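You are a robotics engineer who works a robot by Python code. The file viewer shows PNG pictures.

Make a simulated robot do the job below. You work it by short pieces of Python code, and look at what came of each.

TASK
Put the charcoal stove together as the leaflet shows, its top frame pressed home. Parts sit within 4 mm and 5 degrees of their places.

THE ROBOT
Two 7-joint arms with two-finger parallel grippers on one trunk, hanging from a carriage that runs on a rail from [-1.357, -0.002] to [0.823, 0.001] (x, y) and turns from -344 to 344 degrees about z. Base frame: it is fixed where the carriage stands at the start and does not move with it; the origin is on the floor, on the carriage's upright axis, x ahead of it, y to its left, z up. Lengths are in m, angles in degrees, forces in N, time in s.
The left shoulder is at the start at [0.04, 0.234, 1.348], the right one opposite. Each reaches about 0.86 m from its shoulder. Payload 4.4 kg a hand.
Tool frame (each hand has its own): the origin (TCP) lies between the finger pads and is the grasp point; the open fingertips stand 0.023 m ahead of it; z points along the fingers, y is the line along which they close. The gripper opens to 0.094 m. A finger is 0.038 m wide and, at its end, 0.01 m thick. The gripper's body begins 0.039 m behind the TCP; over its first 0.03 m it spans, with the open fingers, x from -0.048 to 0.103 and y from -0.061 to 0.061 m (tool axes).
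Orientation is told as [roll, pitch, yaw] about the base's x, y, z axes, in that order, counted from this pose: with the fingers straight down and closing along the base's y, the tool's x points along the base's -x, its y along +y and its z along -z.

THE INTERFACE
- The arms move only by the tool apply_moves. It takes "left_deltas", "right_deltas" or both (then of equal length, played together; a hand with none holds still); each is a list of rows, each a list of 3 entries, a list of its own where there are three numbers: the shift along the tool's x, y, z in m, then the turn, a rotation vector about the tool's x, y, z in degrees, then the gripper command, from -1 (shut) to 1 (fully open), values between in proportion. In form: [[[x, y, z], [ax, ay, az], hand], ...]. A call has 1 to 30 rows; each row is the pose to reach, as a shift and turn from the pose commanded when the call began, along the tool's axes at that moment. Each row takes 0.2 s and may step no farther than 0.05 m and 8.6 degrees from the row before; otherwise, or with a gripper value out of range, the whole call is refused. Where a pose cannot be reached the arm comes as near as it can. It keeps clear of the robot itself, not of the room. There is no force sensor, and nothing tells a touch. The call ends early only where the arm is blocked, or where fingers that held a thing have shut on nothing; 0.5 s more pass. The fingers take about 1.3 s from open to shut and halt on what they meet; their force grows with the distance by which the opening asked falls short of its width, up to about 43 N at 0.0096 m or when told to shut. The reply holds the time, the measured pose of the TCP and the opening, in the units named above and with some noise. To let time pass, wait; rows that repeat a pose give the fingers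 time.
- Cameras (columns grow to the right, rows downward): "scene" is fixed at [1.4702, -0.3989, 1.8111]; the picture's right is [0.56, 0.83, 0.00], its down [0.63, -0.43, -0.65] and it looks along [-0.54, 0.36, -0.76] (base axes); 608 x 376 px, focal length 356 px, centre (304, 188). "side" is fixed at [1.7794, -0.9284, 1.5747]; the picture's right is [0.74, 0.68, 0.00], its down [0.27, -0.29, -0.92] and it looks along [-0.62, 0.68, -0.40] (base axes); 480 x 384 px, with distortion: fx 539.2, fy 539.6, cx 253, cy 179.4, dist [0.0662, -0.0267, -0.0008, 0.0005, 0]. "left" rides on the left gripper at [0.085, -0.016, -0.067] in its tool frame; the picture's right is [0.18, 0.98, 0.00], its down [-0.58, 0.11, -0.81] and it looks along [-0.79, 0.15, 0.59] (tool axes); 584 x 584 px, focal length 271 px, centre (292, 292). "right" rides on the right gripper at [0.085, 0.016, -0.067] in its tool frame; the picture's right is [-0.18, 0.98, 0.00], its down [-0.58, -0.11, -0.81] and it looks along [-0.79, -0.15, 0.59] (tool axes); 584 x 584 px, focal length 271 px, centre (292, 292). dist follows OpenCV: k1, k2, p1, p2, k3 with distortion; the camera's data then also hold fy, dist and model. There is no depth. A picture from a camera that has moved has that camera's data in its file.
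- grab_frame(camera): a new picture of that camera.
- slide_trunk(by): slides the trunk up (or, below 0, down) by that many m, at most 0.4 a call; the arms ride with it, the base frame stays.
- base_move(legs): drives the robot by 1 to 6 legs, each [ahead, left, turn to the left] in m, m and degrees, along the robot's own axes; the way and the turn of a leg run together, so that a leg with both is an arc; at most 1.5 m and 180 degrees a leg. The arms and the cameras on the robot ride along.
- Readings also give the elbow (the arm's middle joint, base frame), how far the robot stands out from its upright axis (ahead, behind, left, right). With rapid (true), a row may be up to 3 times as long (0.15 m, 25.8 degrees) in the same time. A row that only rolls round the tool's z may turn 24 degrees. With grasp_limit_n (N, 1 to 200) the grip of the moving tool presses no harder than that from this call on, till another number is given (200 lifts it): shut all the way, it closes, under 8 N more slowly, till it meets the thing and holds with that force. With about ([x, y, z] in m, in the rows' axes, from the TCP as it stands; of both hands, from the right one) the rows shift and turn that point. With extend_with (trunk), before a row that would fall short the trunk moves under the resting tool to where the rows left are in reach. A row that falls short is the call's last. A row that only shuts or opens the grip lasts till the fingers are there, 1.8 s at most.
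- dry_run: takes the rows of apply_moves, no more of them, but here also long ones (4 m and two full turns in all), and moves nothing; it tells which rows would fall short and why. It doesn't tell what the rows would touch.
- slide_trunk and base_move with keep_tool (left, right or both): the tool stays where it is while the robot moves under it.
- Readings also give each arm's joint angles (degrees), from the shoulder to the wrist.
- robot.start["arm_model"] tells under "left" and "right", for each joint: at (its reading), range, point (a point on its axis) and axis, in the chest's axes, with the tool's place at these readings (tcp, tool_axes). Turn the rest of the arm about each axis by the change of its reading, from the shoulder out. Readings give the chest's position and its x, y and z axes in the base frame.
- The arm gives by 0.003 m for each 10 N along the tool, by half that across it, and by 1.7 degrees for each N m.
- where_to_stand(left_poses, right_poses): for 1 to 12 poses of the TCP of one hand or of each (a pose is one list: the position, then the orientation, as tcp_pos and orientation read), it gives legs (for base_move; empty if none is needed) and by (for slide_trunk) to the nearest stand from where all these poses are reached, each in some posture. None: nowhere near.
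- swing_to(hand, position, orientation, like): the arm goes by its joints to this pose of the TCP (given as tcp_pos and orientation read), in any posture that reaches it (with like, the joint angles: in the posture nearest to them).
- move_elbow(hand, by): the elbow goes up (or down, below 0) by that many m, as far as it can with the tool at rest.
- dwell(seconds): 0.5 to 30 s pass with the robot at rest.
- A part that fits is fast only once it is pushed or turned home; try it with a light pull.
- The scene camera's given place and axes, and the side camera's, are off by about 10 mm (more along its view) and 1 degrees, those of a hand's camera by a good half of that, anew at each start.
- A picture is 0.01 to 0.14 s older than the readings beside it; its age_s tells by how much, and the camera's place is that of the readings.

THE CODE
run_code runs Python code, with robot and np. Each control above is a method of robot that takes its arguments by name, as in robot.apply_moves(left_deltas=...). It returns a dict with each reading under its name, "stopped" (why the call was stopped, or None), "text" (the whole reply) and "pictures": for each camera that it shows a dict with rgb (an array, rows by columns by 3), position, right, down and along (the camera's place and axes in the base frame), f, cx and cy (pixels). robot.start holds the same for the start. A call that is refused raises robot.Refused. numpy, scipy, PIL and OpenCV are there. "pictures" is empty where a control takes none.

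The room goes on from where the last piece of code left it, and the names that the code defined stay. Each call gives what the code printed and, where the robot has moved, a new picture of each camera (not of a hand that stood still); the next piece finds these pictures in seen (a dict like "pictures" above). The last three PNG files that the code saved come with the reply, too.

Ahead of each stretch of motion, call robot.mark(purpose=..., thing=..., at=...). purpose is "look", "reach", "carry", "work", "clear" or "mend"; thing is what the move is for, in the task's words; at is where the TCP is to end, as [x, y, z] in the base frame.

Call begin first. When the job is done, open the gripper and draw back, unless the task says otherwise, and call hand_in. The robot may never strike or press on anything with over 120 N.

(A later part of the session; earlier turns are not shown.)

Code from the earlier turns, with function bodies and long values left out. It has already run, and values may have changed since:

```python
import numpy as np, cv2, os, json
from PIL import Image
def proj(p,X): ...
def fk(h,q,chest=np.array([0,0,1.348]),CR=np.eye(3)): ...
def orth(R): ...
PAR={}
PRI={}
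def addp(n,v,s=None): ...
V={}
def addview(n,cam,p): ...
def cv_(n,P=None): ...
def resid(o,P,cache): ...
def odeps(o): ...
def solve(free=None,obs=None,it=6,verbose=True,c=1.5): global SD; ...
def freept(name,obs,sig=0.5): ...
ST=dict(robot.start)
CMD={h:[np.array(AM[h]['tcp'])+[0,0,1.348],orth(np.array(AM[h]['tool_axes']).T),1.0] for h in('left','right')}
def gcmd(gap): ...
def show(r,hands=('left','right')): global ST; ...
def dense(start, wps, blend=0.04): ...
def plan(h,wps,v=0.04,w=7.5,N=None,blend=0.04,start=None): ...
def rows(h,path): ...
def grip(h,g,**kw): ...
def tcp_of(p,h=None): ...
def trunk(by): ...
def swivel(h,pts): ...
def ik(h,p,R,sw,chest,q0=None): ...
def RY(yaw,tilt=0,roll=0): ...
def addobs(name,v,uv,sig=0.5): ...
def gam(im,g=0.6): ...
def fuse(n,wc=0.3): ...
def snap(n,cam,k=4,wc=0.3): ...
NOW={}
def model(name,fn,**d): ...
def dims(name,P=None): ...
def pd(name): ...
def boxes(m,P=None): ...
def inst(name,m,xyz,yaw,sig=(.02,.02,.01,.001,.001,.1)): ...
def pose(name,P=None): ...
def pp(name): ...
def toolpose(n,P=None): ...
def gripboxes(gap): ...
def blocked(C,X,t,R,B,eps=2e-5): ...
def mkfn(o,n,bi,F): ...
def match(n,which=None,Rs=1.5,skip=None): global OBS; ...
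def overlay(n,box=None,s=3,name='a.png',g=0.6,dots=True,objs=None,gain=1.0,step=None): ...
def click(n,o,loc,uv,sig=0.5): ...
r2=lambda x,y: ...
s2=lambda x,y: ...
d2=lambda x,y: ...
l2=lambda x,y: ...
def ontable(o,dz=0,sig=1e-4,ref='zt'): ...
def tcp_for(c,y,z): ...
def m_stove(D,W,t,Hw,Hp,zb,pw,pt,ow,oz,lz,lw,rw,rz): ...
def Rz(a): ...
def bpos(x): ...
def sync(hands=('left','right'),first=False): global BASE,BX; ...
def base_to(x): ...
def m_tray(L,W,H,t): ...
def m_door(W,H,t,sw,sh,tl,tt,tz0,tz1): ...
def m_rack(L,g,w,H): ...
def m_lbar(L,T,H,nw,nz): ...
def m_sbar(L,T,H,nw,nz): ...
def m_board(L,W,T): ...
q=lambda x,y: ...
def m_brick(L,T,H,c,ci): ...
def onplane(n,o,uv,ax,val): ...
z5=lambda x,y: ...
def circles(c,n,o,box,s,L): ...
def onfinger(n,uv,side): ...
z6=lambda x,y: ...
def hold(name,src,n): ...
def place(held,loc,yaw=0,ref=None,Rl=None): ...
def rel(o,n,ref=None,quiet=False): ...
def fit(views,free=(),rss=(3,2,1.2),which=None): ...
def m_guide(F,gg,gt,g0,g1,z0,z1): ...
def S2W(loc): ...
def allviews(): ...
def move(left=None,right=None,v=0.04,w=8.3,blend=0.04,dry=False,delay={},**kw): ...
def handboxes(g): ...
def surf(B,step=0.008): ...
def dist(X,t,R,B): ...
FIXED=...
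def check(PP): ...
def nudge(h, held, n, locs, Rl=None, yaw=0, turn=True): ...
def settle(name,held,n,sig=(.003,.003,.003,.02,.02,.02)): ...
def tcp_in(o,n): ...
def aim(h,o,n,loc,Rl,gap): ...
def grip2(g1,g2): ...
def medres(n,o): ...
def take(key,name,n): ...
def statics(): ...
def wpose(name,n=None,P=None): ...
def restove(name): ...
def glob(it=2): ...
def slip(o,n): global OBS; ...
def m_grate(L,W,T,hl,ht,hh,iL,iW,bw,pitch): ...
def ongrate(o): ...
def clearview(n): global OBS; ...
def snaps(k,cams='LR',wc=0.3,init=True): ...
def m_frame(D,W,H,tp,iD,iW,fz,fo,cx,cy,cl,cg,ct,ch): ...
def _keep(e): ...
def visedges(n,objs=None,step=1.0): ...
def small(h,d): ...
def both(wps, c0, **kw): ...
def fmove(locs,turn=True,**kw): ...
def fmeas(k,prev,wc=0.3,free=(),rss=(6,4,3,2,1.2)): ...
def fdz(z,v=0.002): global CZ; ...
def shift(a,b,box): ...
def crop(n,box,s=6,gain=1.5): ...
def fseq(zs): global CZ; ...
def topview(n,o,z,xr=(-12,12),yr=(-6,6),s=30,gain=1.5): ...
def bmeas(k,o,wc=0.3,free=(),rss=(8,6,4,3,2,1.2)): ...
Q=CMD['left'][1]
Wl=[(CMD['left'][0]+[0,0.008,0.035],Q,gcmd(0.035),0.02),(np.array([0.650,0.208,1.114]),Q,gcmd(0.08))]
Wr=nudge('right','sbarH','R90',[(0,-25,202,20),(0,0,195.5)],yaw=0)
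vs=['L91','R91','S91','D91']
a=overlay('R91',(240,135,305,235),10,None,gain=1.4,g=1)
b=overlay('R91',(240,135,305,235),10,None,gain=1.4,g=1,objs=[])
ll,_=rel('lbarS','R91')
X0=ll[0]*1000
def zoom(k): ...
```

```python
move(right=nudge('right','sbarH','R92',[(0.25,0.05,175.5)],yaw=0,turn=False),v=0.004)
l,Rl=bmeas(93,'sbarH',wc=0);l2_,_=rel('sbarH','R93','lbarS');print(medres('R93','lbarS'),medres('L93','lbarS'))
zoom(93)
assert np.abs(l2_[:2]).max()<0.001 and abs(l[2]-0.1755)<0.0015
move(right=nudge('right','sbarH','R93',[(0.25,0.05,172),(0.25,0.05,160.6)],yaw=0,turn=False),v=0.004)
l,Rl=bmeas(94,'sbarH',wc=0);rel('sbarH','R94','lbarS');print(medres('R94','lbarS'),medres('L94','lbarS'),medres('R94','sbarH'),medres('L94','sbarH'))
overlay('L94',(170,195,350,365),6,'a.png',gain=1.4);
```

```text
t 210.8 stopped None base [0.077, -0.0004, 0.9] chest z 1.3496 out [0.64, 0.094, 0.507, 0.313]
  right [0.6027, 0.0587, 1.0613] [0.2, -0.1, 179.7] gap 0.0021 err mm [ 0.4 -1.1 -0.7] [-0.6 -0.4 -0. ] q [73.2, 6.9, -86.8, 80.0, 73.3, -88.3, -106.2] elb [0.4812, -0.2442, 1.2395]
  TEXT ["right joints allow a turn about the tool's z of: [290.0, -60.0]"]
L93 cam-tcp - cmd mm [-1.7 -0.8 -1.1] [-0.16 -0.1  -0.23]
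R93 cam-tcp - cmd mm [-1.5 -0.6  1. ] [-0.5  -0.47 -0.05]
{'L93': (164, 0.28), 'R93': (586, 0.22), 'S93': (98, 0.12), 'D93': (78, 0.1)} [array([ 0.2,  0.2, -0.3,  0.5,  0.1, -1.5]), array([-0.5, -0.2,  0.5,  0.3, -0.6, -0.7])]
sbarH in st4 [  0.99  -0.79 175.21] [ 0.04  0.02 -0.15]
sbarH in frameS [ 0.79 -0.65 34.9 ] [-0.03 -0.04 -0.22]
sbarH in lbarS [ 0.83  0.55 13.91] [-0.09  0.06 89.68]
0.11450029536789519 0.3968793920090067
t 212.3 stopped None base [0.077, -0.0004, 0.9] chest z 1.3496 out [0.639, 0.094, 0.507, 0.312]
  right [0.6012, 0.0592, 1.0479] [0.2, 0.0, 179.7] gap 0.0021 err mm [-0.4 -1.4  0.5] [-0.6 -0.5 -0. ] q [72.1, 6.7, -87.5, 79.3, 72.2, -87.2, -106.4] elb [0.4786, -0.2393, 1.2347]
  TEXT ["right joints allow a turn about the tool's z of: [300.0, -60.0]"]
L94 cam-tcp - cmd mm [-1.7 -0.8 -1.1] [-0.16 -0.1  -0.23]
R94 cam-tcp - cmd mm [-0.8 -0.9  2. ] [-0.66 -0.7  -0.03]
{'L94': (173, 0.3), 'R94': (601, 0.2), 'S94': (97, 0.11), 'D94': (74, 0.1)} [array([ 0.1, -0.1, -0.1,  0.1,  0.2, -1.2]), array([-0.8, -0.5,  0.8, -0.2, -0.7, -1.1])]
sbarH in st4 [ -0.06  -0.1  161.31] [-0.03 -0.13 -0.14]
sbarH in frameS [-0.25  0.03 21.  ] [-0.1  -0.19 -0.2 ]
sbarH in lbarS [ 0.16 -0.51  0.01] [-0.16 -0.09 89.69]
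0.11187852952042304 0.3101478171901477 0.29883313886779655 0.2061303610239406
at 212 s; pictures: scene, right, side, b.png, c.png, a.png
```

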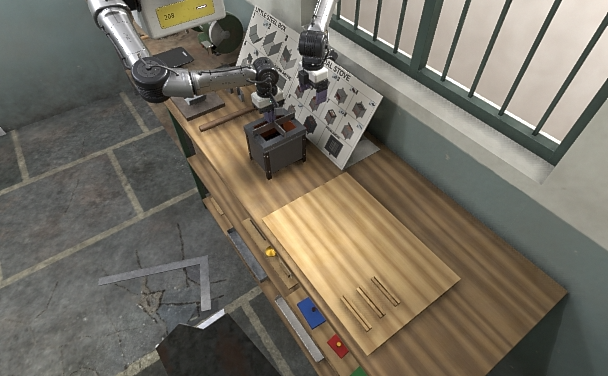

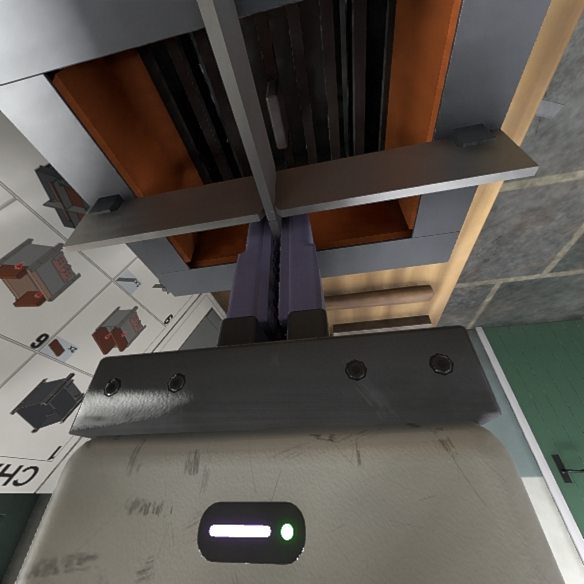

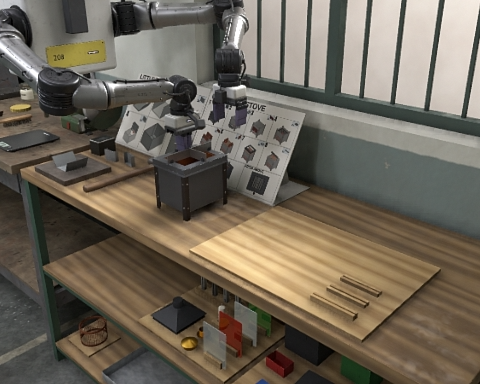

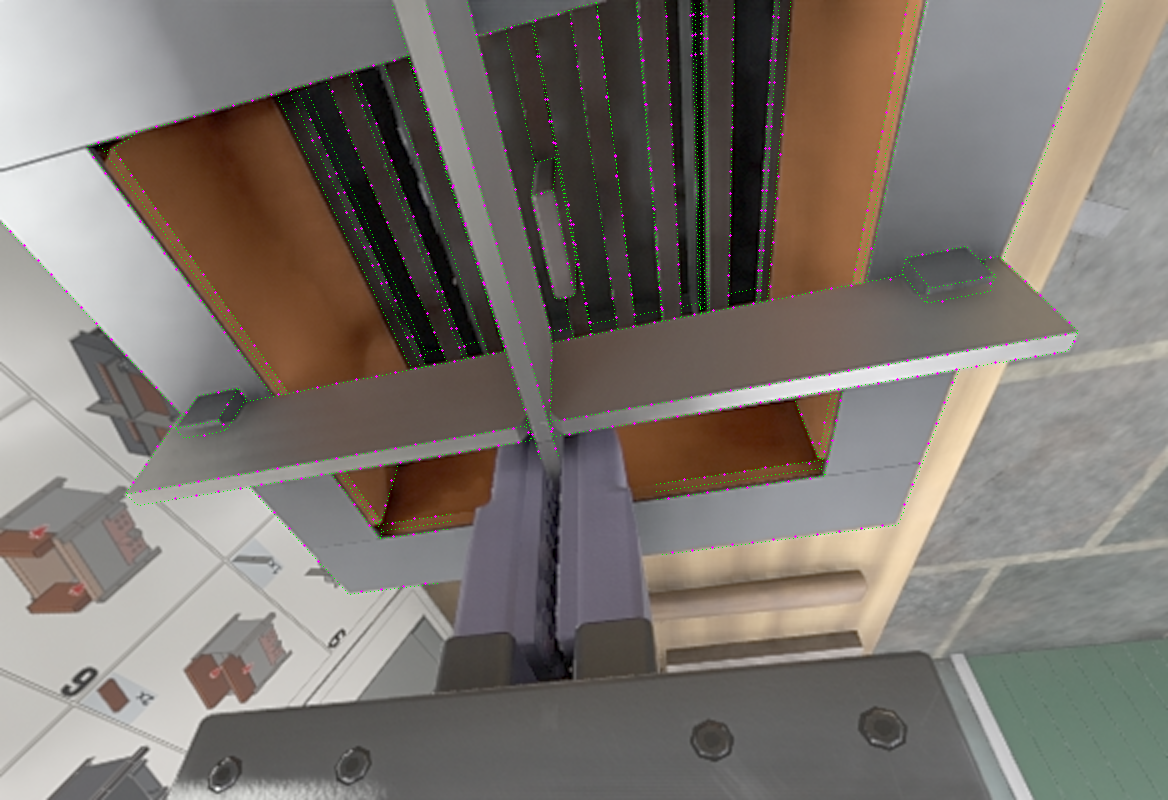

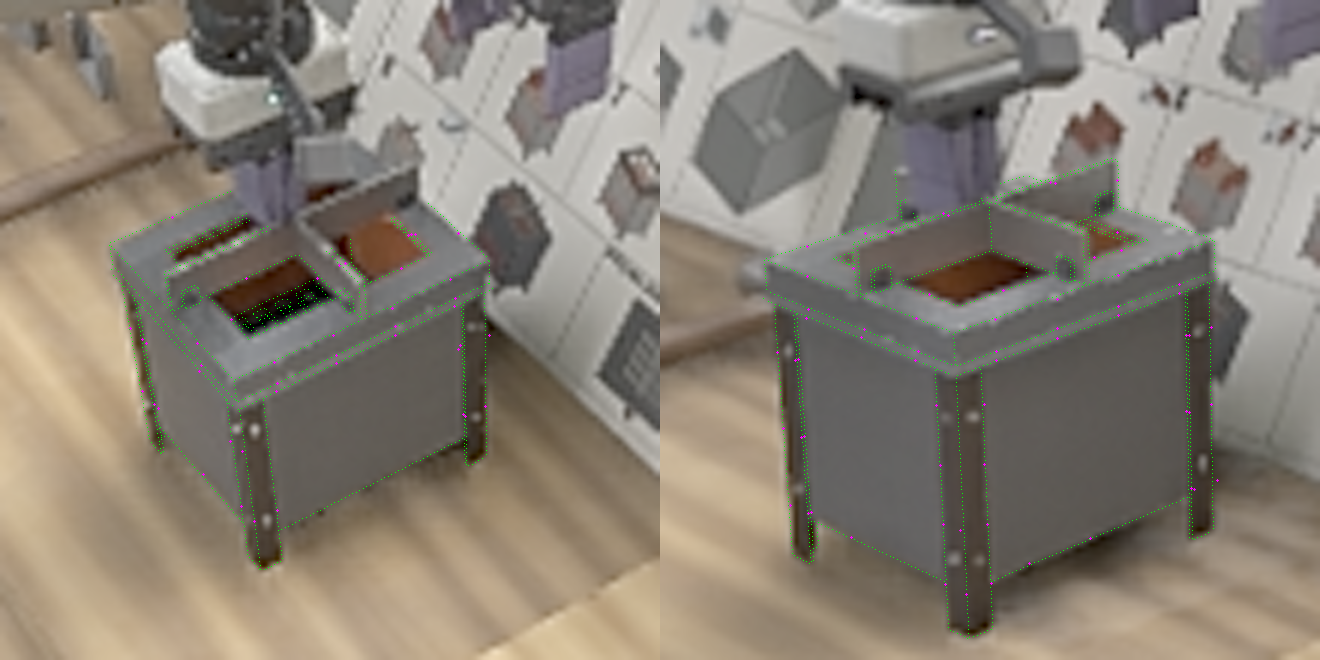

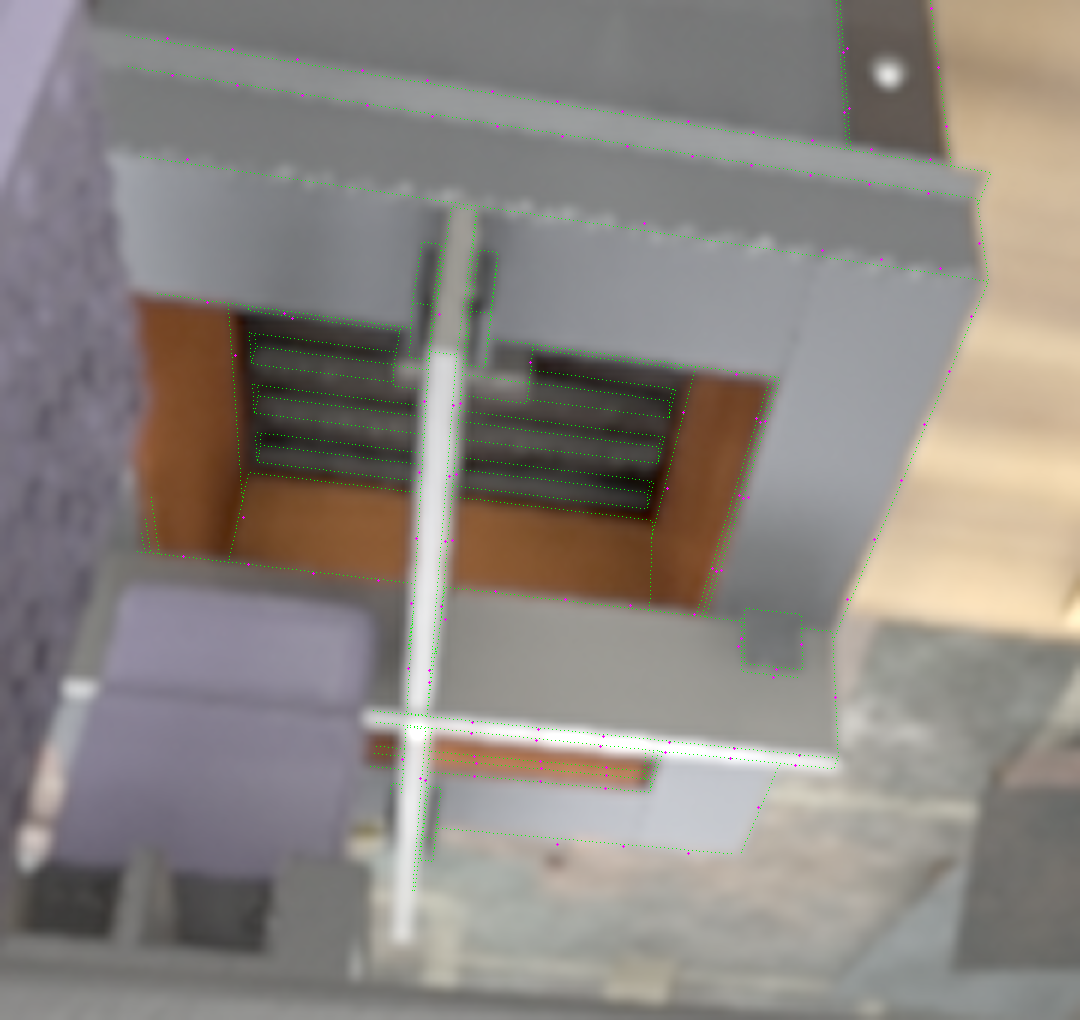

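```python
robot.mark(purpose='clear',thing='short bar',at=[0.47,-0.09,1.12])
grip('right',gcmd(0.020))
assert ST['right_finger_gap']>0.015
settle('sbarS','sbarH','R94',sig=(.001,.001,.0005,.01,.003,.01))
Q=CMD['right'][1]
Wr=[(CMD['right'][0]+[-0.004,0,0.036],Q,gcmd(0.04),0.012),(np.array([0.47,-0.09,1.12]),RY(85),1.0)]
res=check(move(right=Wr,dry=True))
assert min(d for (a,b),(d,i) in res.items())>0.003
move(right=Wr)
NOW['door']='door1';NOW['tray']='tray4';NOW['guide']='gd3'
for o in('door1','tray4','gd3'): rel(o,'R94')
vs=snaps(95,'LRSD');fit(vs,rss=(6,4,3,2,1.2))
overlay('R95',(0,0,584,400),2,'b.png');overlay('L95',(170,110,350,365),4,'a.png',gain=1.4);
```

```text
t 213.1 stopped None base [0.077, -0.0004, 0.9] chest z 1.3496 out [0.639, 0.094, 0.507, 0.312]
  right [0.602, 0.0603, 1.0445] [0.3, 0.1, 179.1] gap 0.0198 err mm [ 0.4 -0.3 -2.9] [-0.7 -0.6 -0.6] q [71.9, 6.7, -87.5, 79.3, 72.1, -87.2, -105.9] elb [0.4813, -0.2413, 1.2344]
  TEXT ["right joints allow a turn about the tool's z of: [300.0, -60.0]"]
15 rows; dry: every row is in reach
near: {'right/lbarS': (8.0, 0), 'right/sbarS': (9.0, 0), 'right/frameS': (12.9, 0), 'right/b2s': (23.8, 0), 'right/left': (26.5, 0)} of 15
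t 216.5 stopped None base [0.077, -0.0004, 0.9] chest z 1.3493 out [0.628, 0.094, 0.507, 0.484]
  right [0.4699, -0.0898, 1.1199] [-0.8, 0.5, 84.6] gap 0.0936 err mm [-0.1  0.2 -0.1] [-0.6 -0.8 -0.4] q [70.0, 33.4, -79.8, 125.1, 75.1, -99.1, 5.1] elb [0.4351, -0.4104, 1.2429]
  TEXT ["right joints allow a turn about the tool's z of: [170.0, -180.0]"]
door1 in st4 [-68.01  -0.82  21.78] [-0.29 -1.29 -0.3 ]
tray4 in st4 [ 0.05  0.44 25.8 ] [-0.11 -0.07 -0.22]
gd3 in st4 [ 0.22  0.03 -0.2 ] [0.06 0.01 0.06]
L95 cam-tcp - cmd mm [-1.6 -0.7 -1.1] [-0.17 -0.11 -0.23]
R95 cam-tcp - cmd mm [-2.  -0.3  1.1] [-0.69 -0.5  -0.43]
{'L95': (197, 0.29), 'R95': (149, 0.19), 'S95': (101, 0.1), 'D95': (73, 0.1)} [array([ 0.2, -0. ,  0.2,  0.3,  0.4, -1.2]), array([ 0.7,  0.4,  0.5, -0.4,  1.4,  0.1])]
at 216 s; pictures: scene, right, side, b.png, a.png
```

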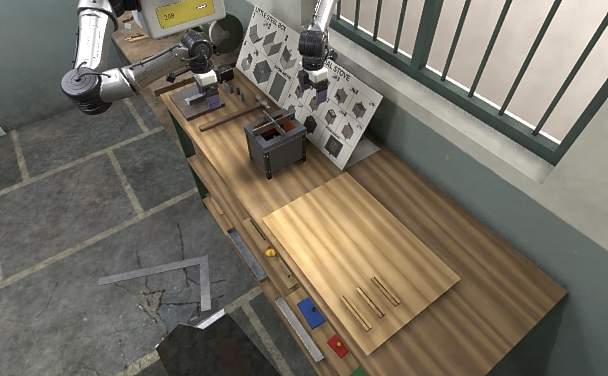

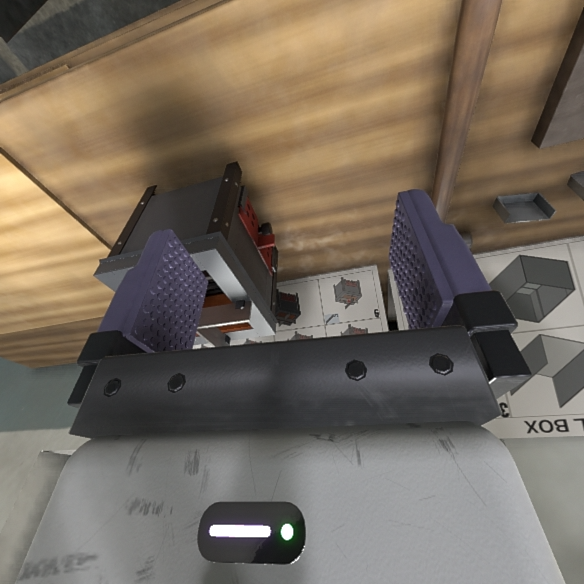

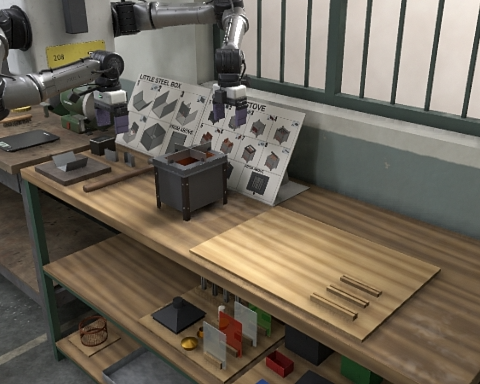

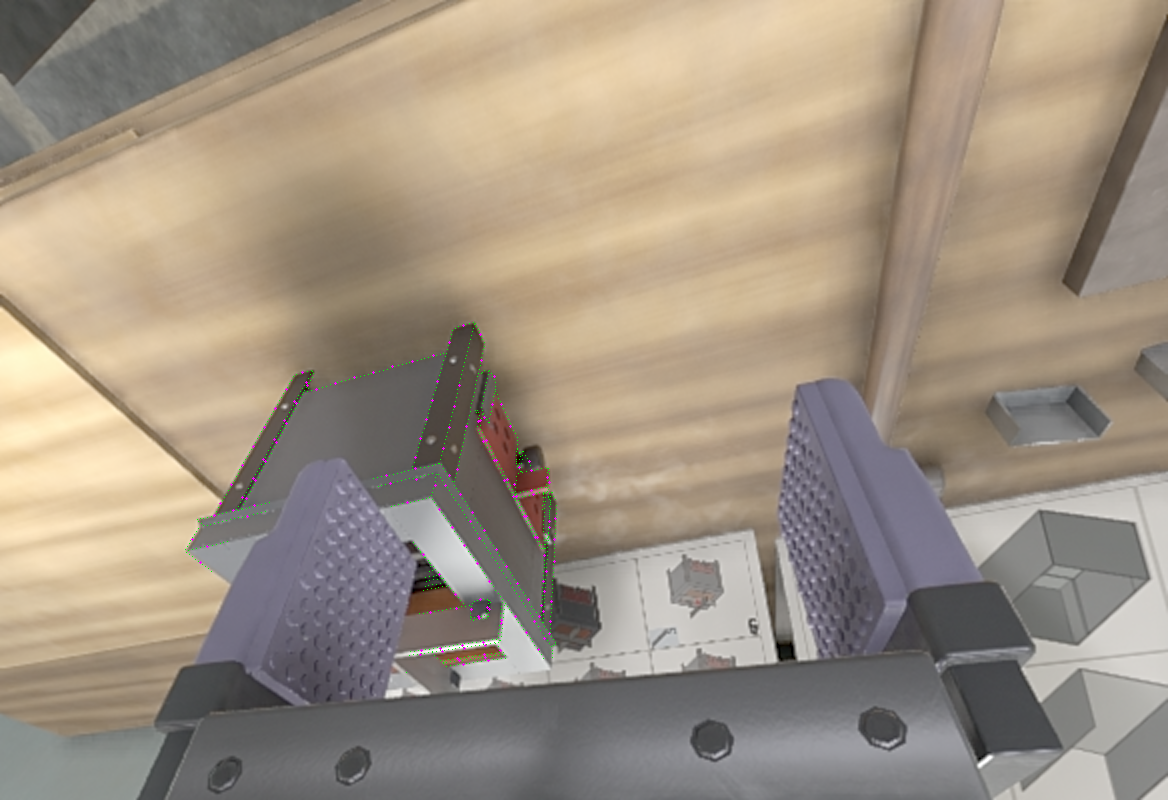

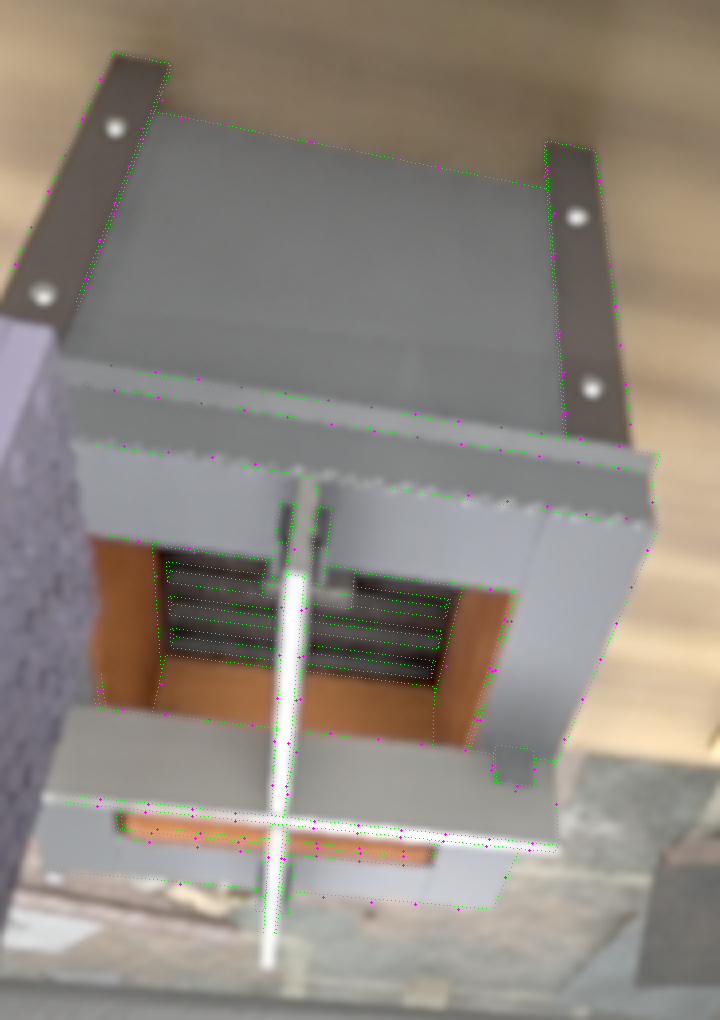

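```python
fit(vs,free=['sbarS','lbarS'],rss=(2,1.2))
for o in('tray4','door1','grate1','b1s','b2s','b3s','b4s','frameS','lbarS','sbarS'):
    rel(o,'R95')
    try: print('   residual px',[round(float(medres(n,o)),2) for n in('R94','L95','R95')])
    except Exception as e: pass
a=overlay('R95',(215,160,295,300),7,None,gain=1.6);b=overlay('R95',(215,160,295,300),7,None,gain=1.6,objs=[]);Image.fromarray(np.hstack([a,b])).save('a.png')
s0=robot.start['pictures']
def up(x,s=1.3): return cv2.resize(np.asarray(x),None,fx=s,fy=s,interpolation=cv2.INTER_CUBIC)
A=np.hstack([up(s0['scene']['rgb'][:,90:570]),up(V['S95']['rgb'][:,90:570])]);B=np.hstack([up(s0['side']['rgb']),up(V['D95']['rgb'])])
Image.fromarray(np.vstack([A,B])).save('b.png')
# leaflet, rectified, from the close left view
t,R,_=FIXED['leaflets']
def leaf(n):
    xs=np.arange(0.47,0.82,0.0005);ys=np.arange(0.30,0,-0.0005);G=np.stack(np.broadcast_arrays(xs[None,:],ys[:,None],0.),-1)
    uv=proj(cv_(n),G.reshape(-1,3)@R.T+t).reshape(len(ys),len(xs),2).astype(np.float32)-0.5
    return (255*np.clip(cv2.remap(V[n]['f32'],uv[...,0],uv[...,1],cv2.INTER_CUBIC)*1.3/255,0,1)**0.7).astype(np.uint8)
Image.fromarray(np.hstack([leaf('L68'),leaf('R91')])).save('c.png')
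print(ST['left_finger_gap'],ST['right_finger_gap'],ST['left_tcp_pos'],ST['right_tcp_pos'])
```

```text
{'L95': (197, 0.23), 'R95': (150, 0.18), 'S95': (100, 0.11), 'D95': (74, 0.1)} [array([ 0.2, -0.2,  0.4,  0.2,  0.3, -1.1]), array([ 0.7,  0.5,  0.3, -0.4,  1.4, -0. ])]
tray4 in st4 [ 0.05  0.44 25.8 ] [-0.11 -0.07 -0.22]
door1 in st4 [-68.01  -0.82  21.78] [-0.29 -1.29 -0.3 ]
grate1 in st4 [ 0.46 -0.5  84.35] [-0.03  0.05 90.13]
b1s in st4 [55.67 -0.46 90.13] [-0.03  0.05 89.93]
b2s in st4 [-55.55   1.25  90.07] [ 0.49 -0.13 90.07]
b3s in st4 [ 0.43 69.92 90.4 ] [-0.41 -0.07  0.04]
b4s in st4 [  0.6  -70.05  90.84] [0.12 0.17 0.01]
frameS in st4 [  0.17  -0.1  140.31] [0.07 0.06 0.07]
   residual px [0.39, 0.32, 0.21]
lbarS in st4 [  0.51   0.08 161.32] [  0.17   0.17 -89.85]
sbarS in st4 [ -0.05   0.44 161.3 ] [ 0.71 -0.11 -0.37]
0.081 0.0936 [0.6504, 0.2086, 1.1135] [0.4699, -0.0898, 1.1199]
at 216 s; pictures: a.png, b.png, c.png
```

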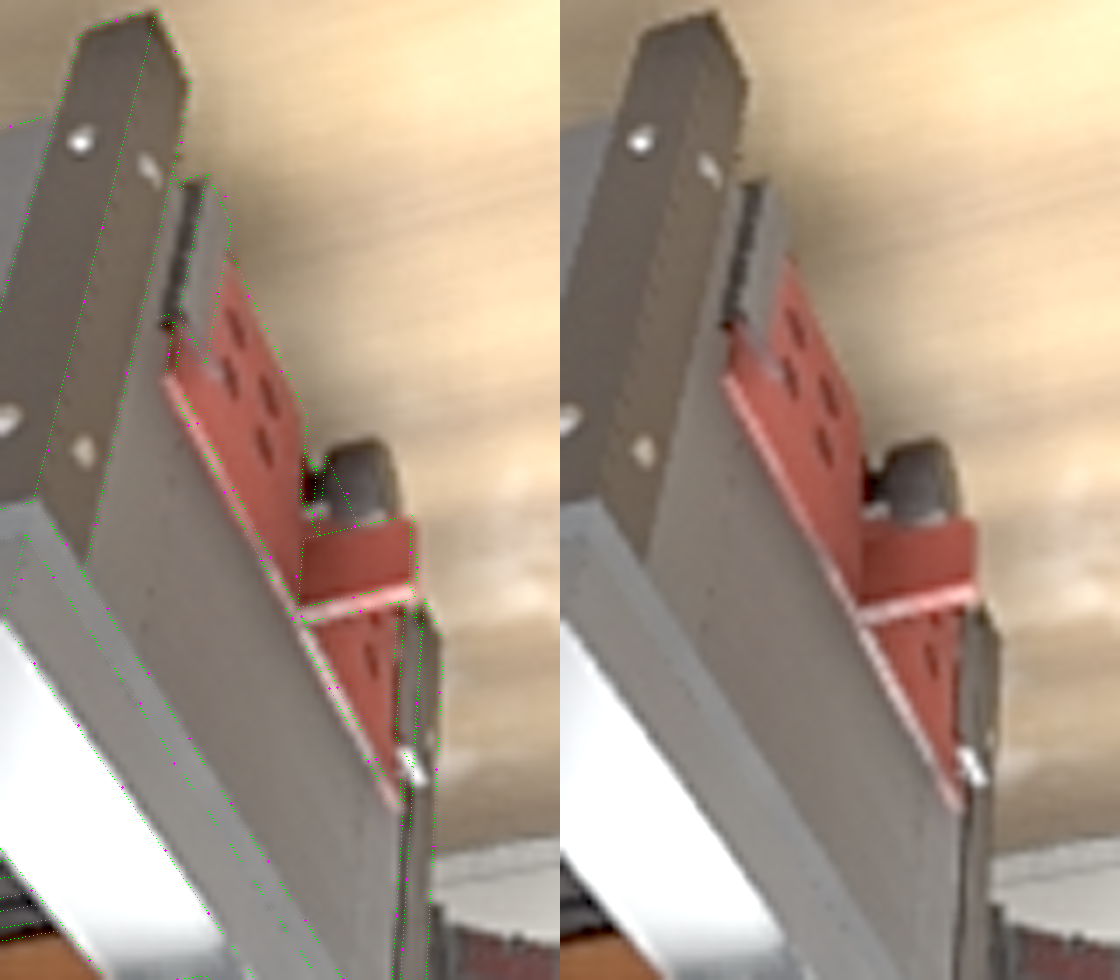

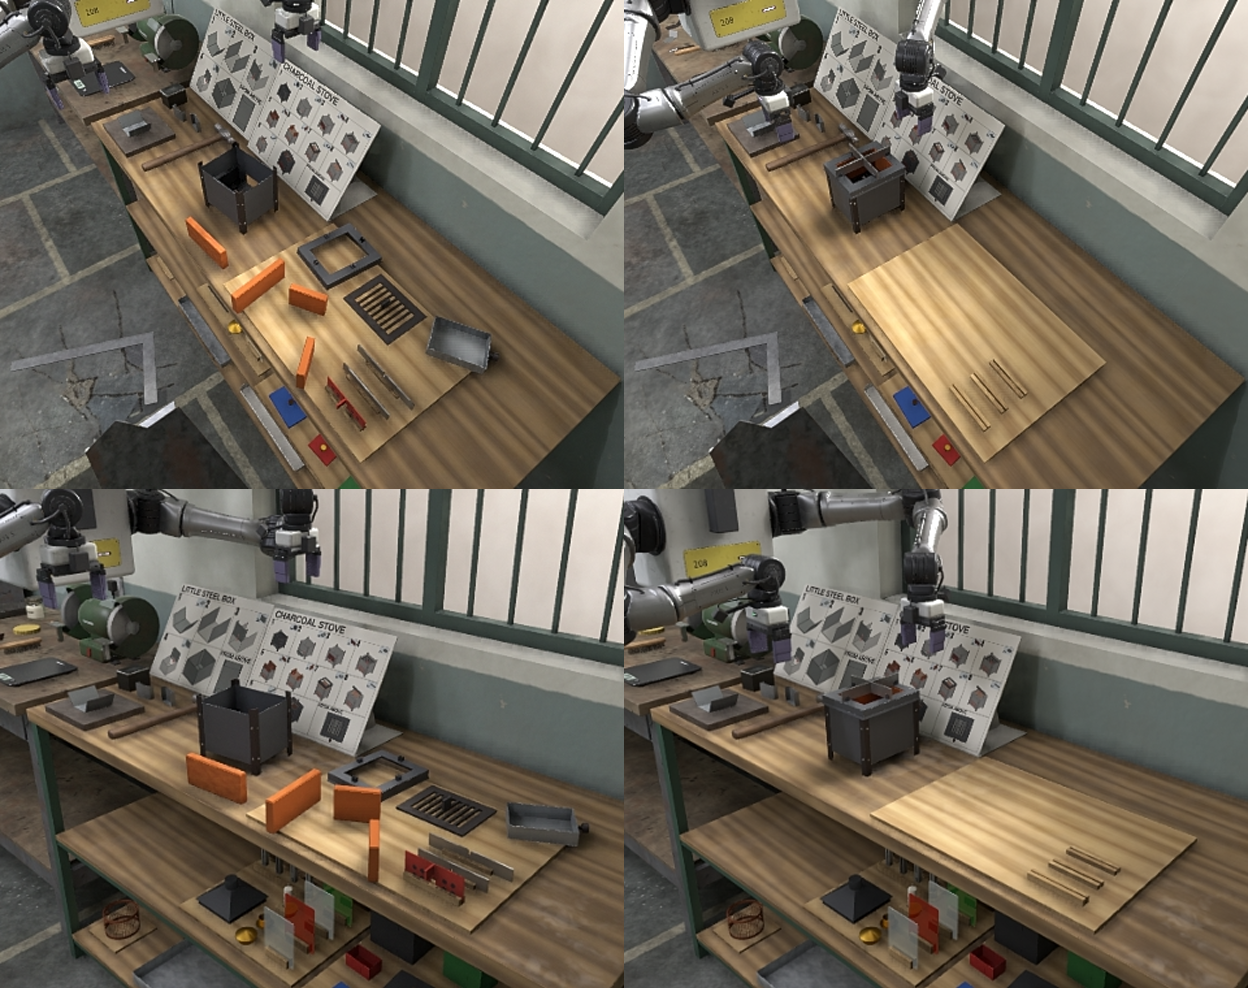

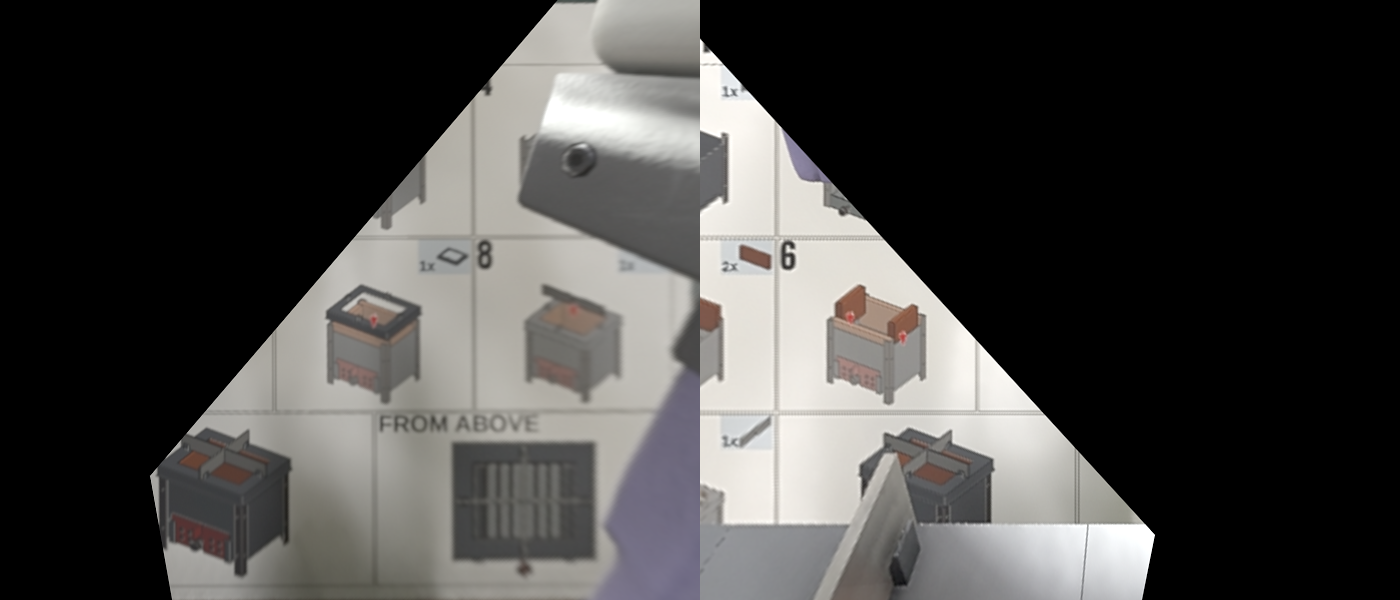

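Request:
hand_in()

```text
Handed in.
```

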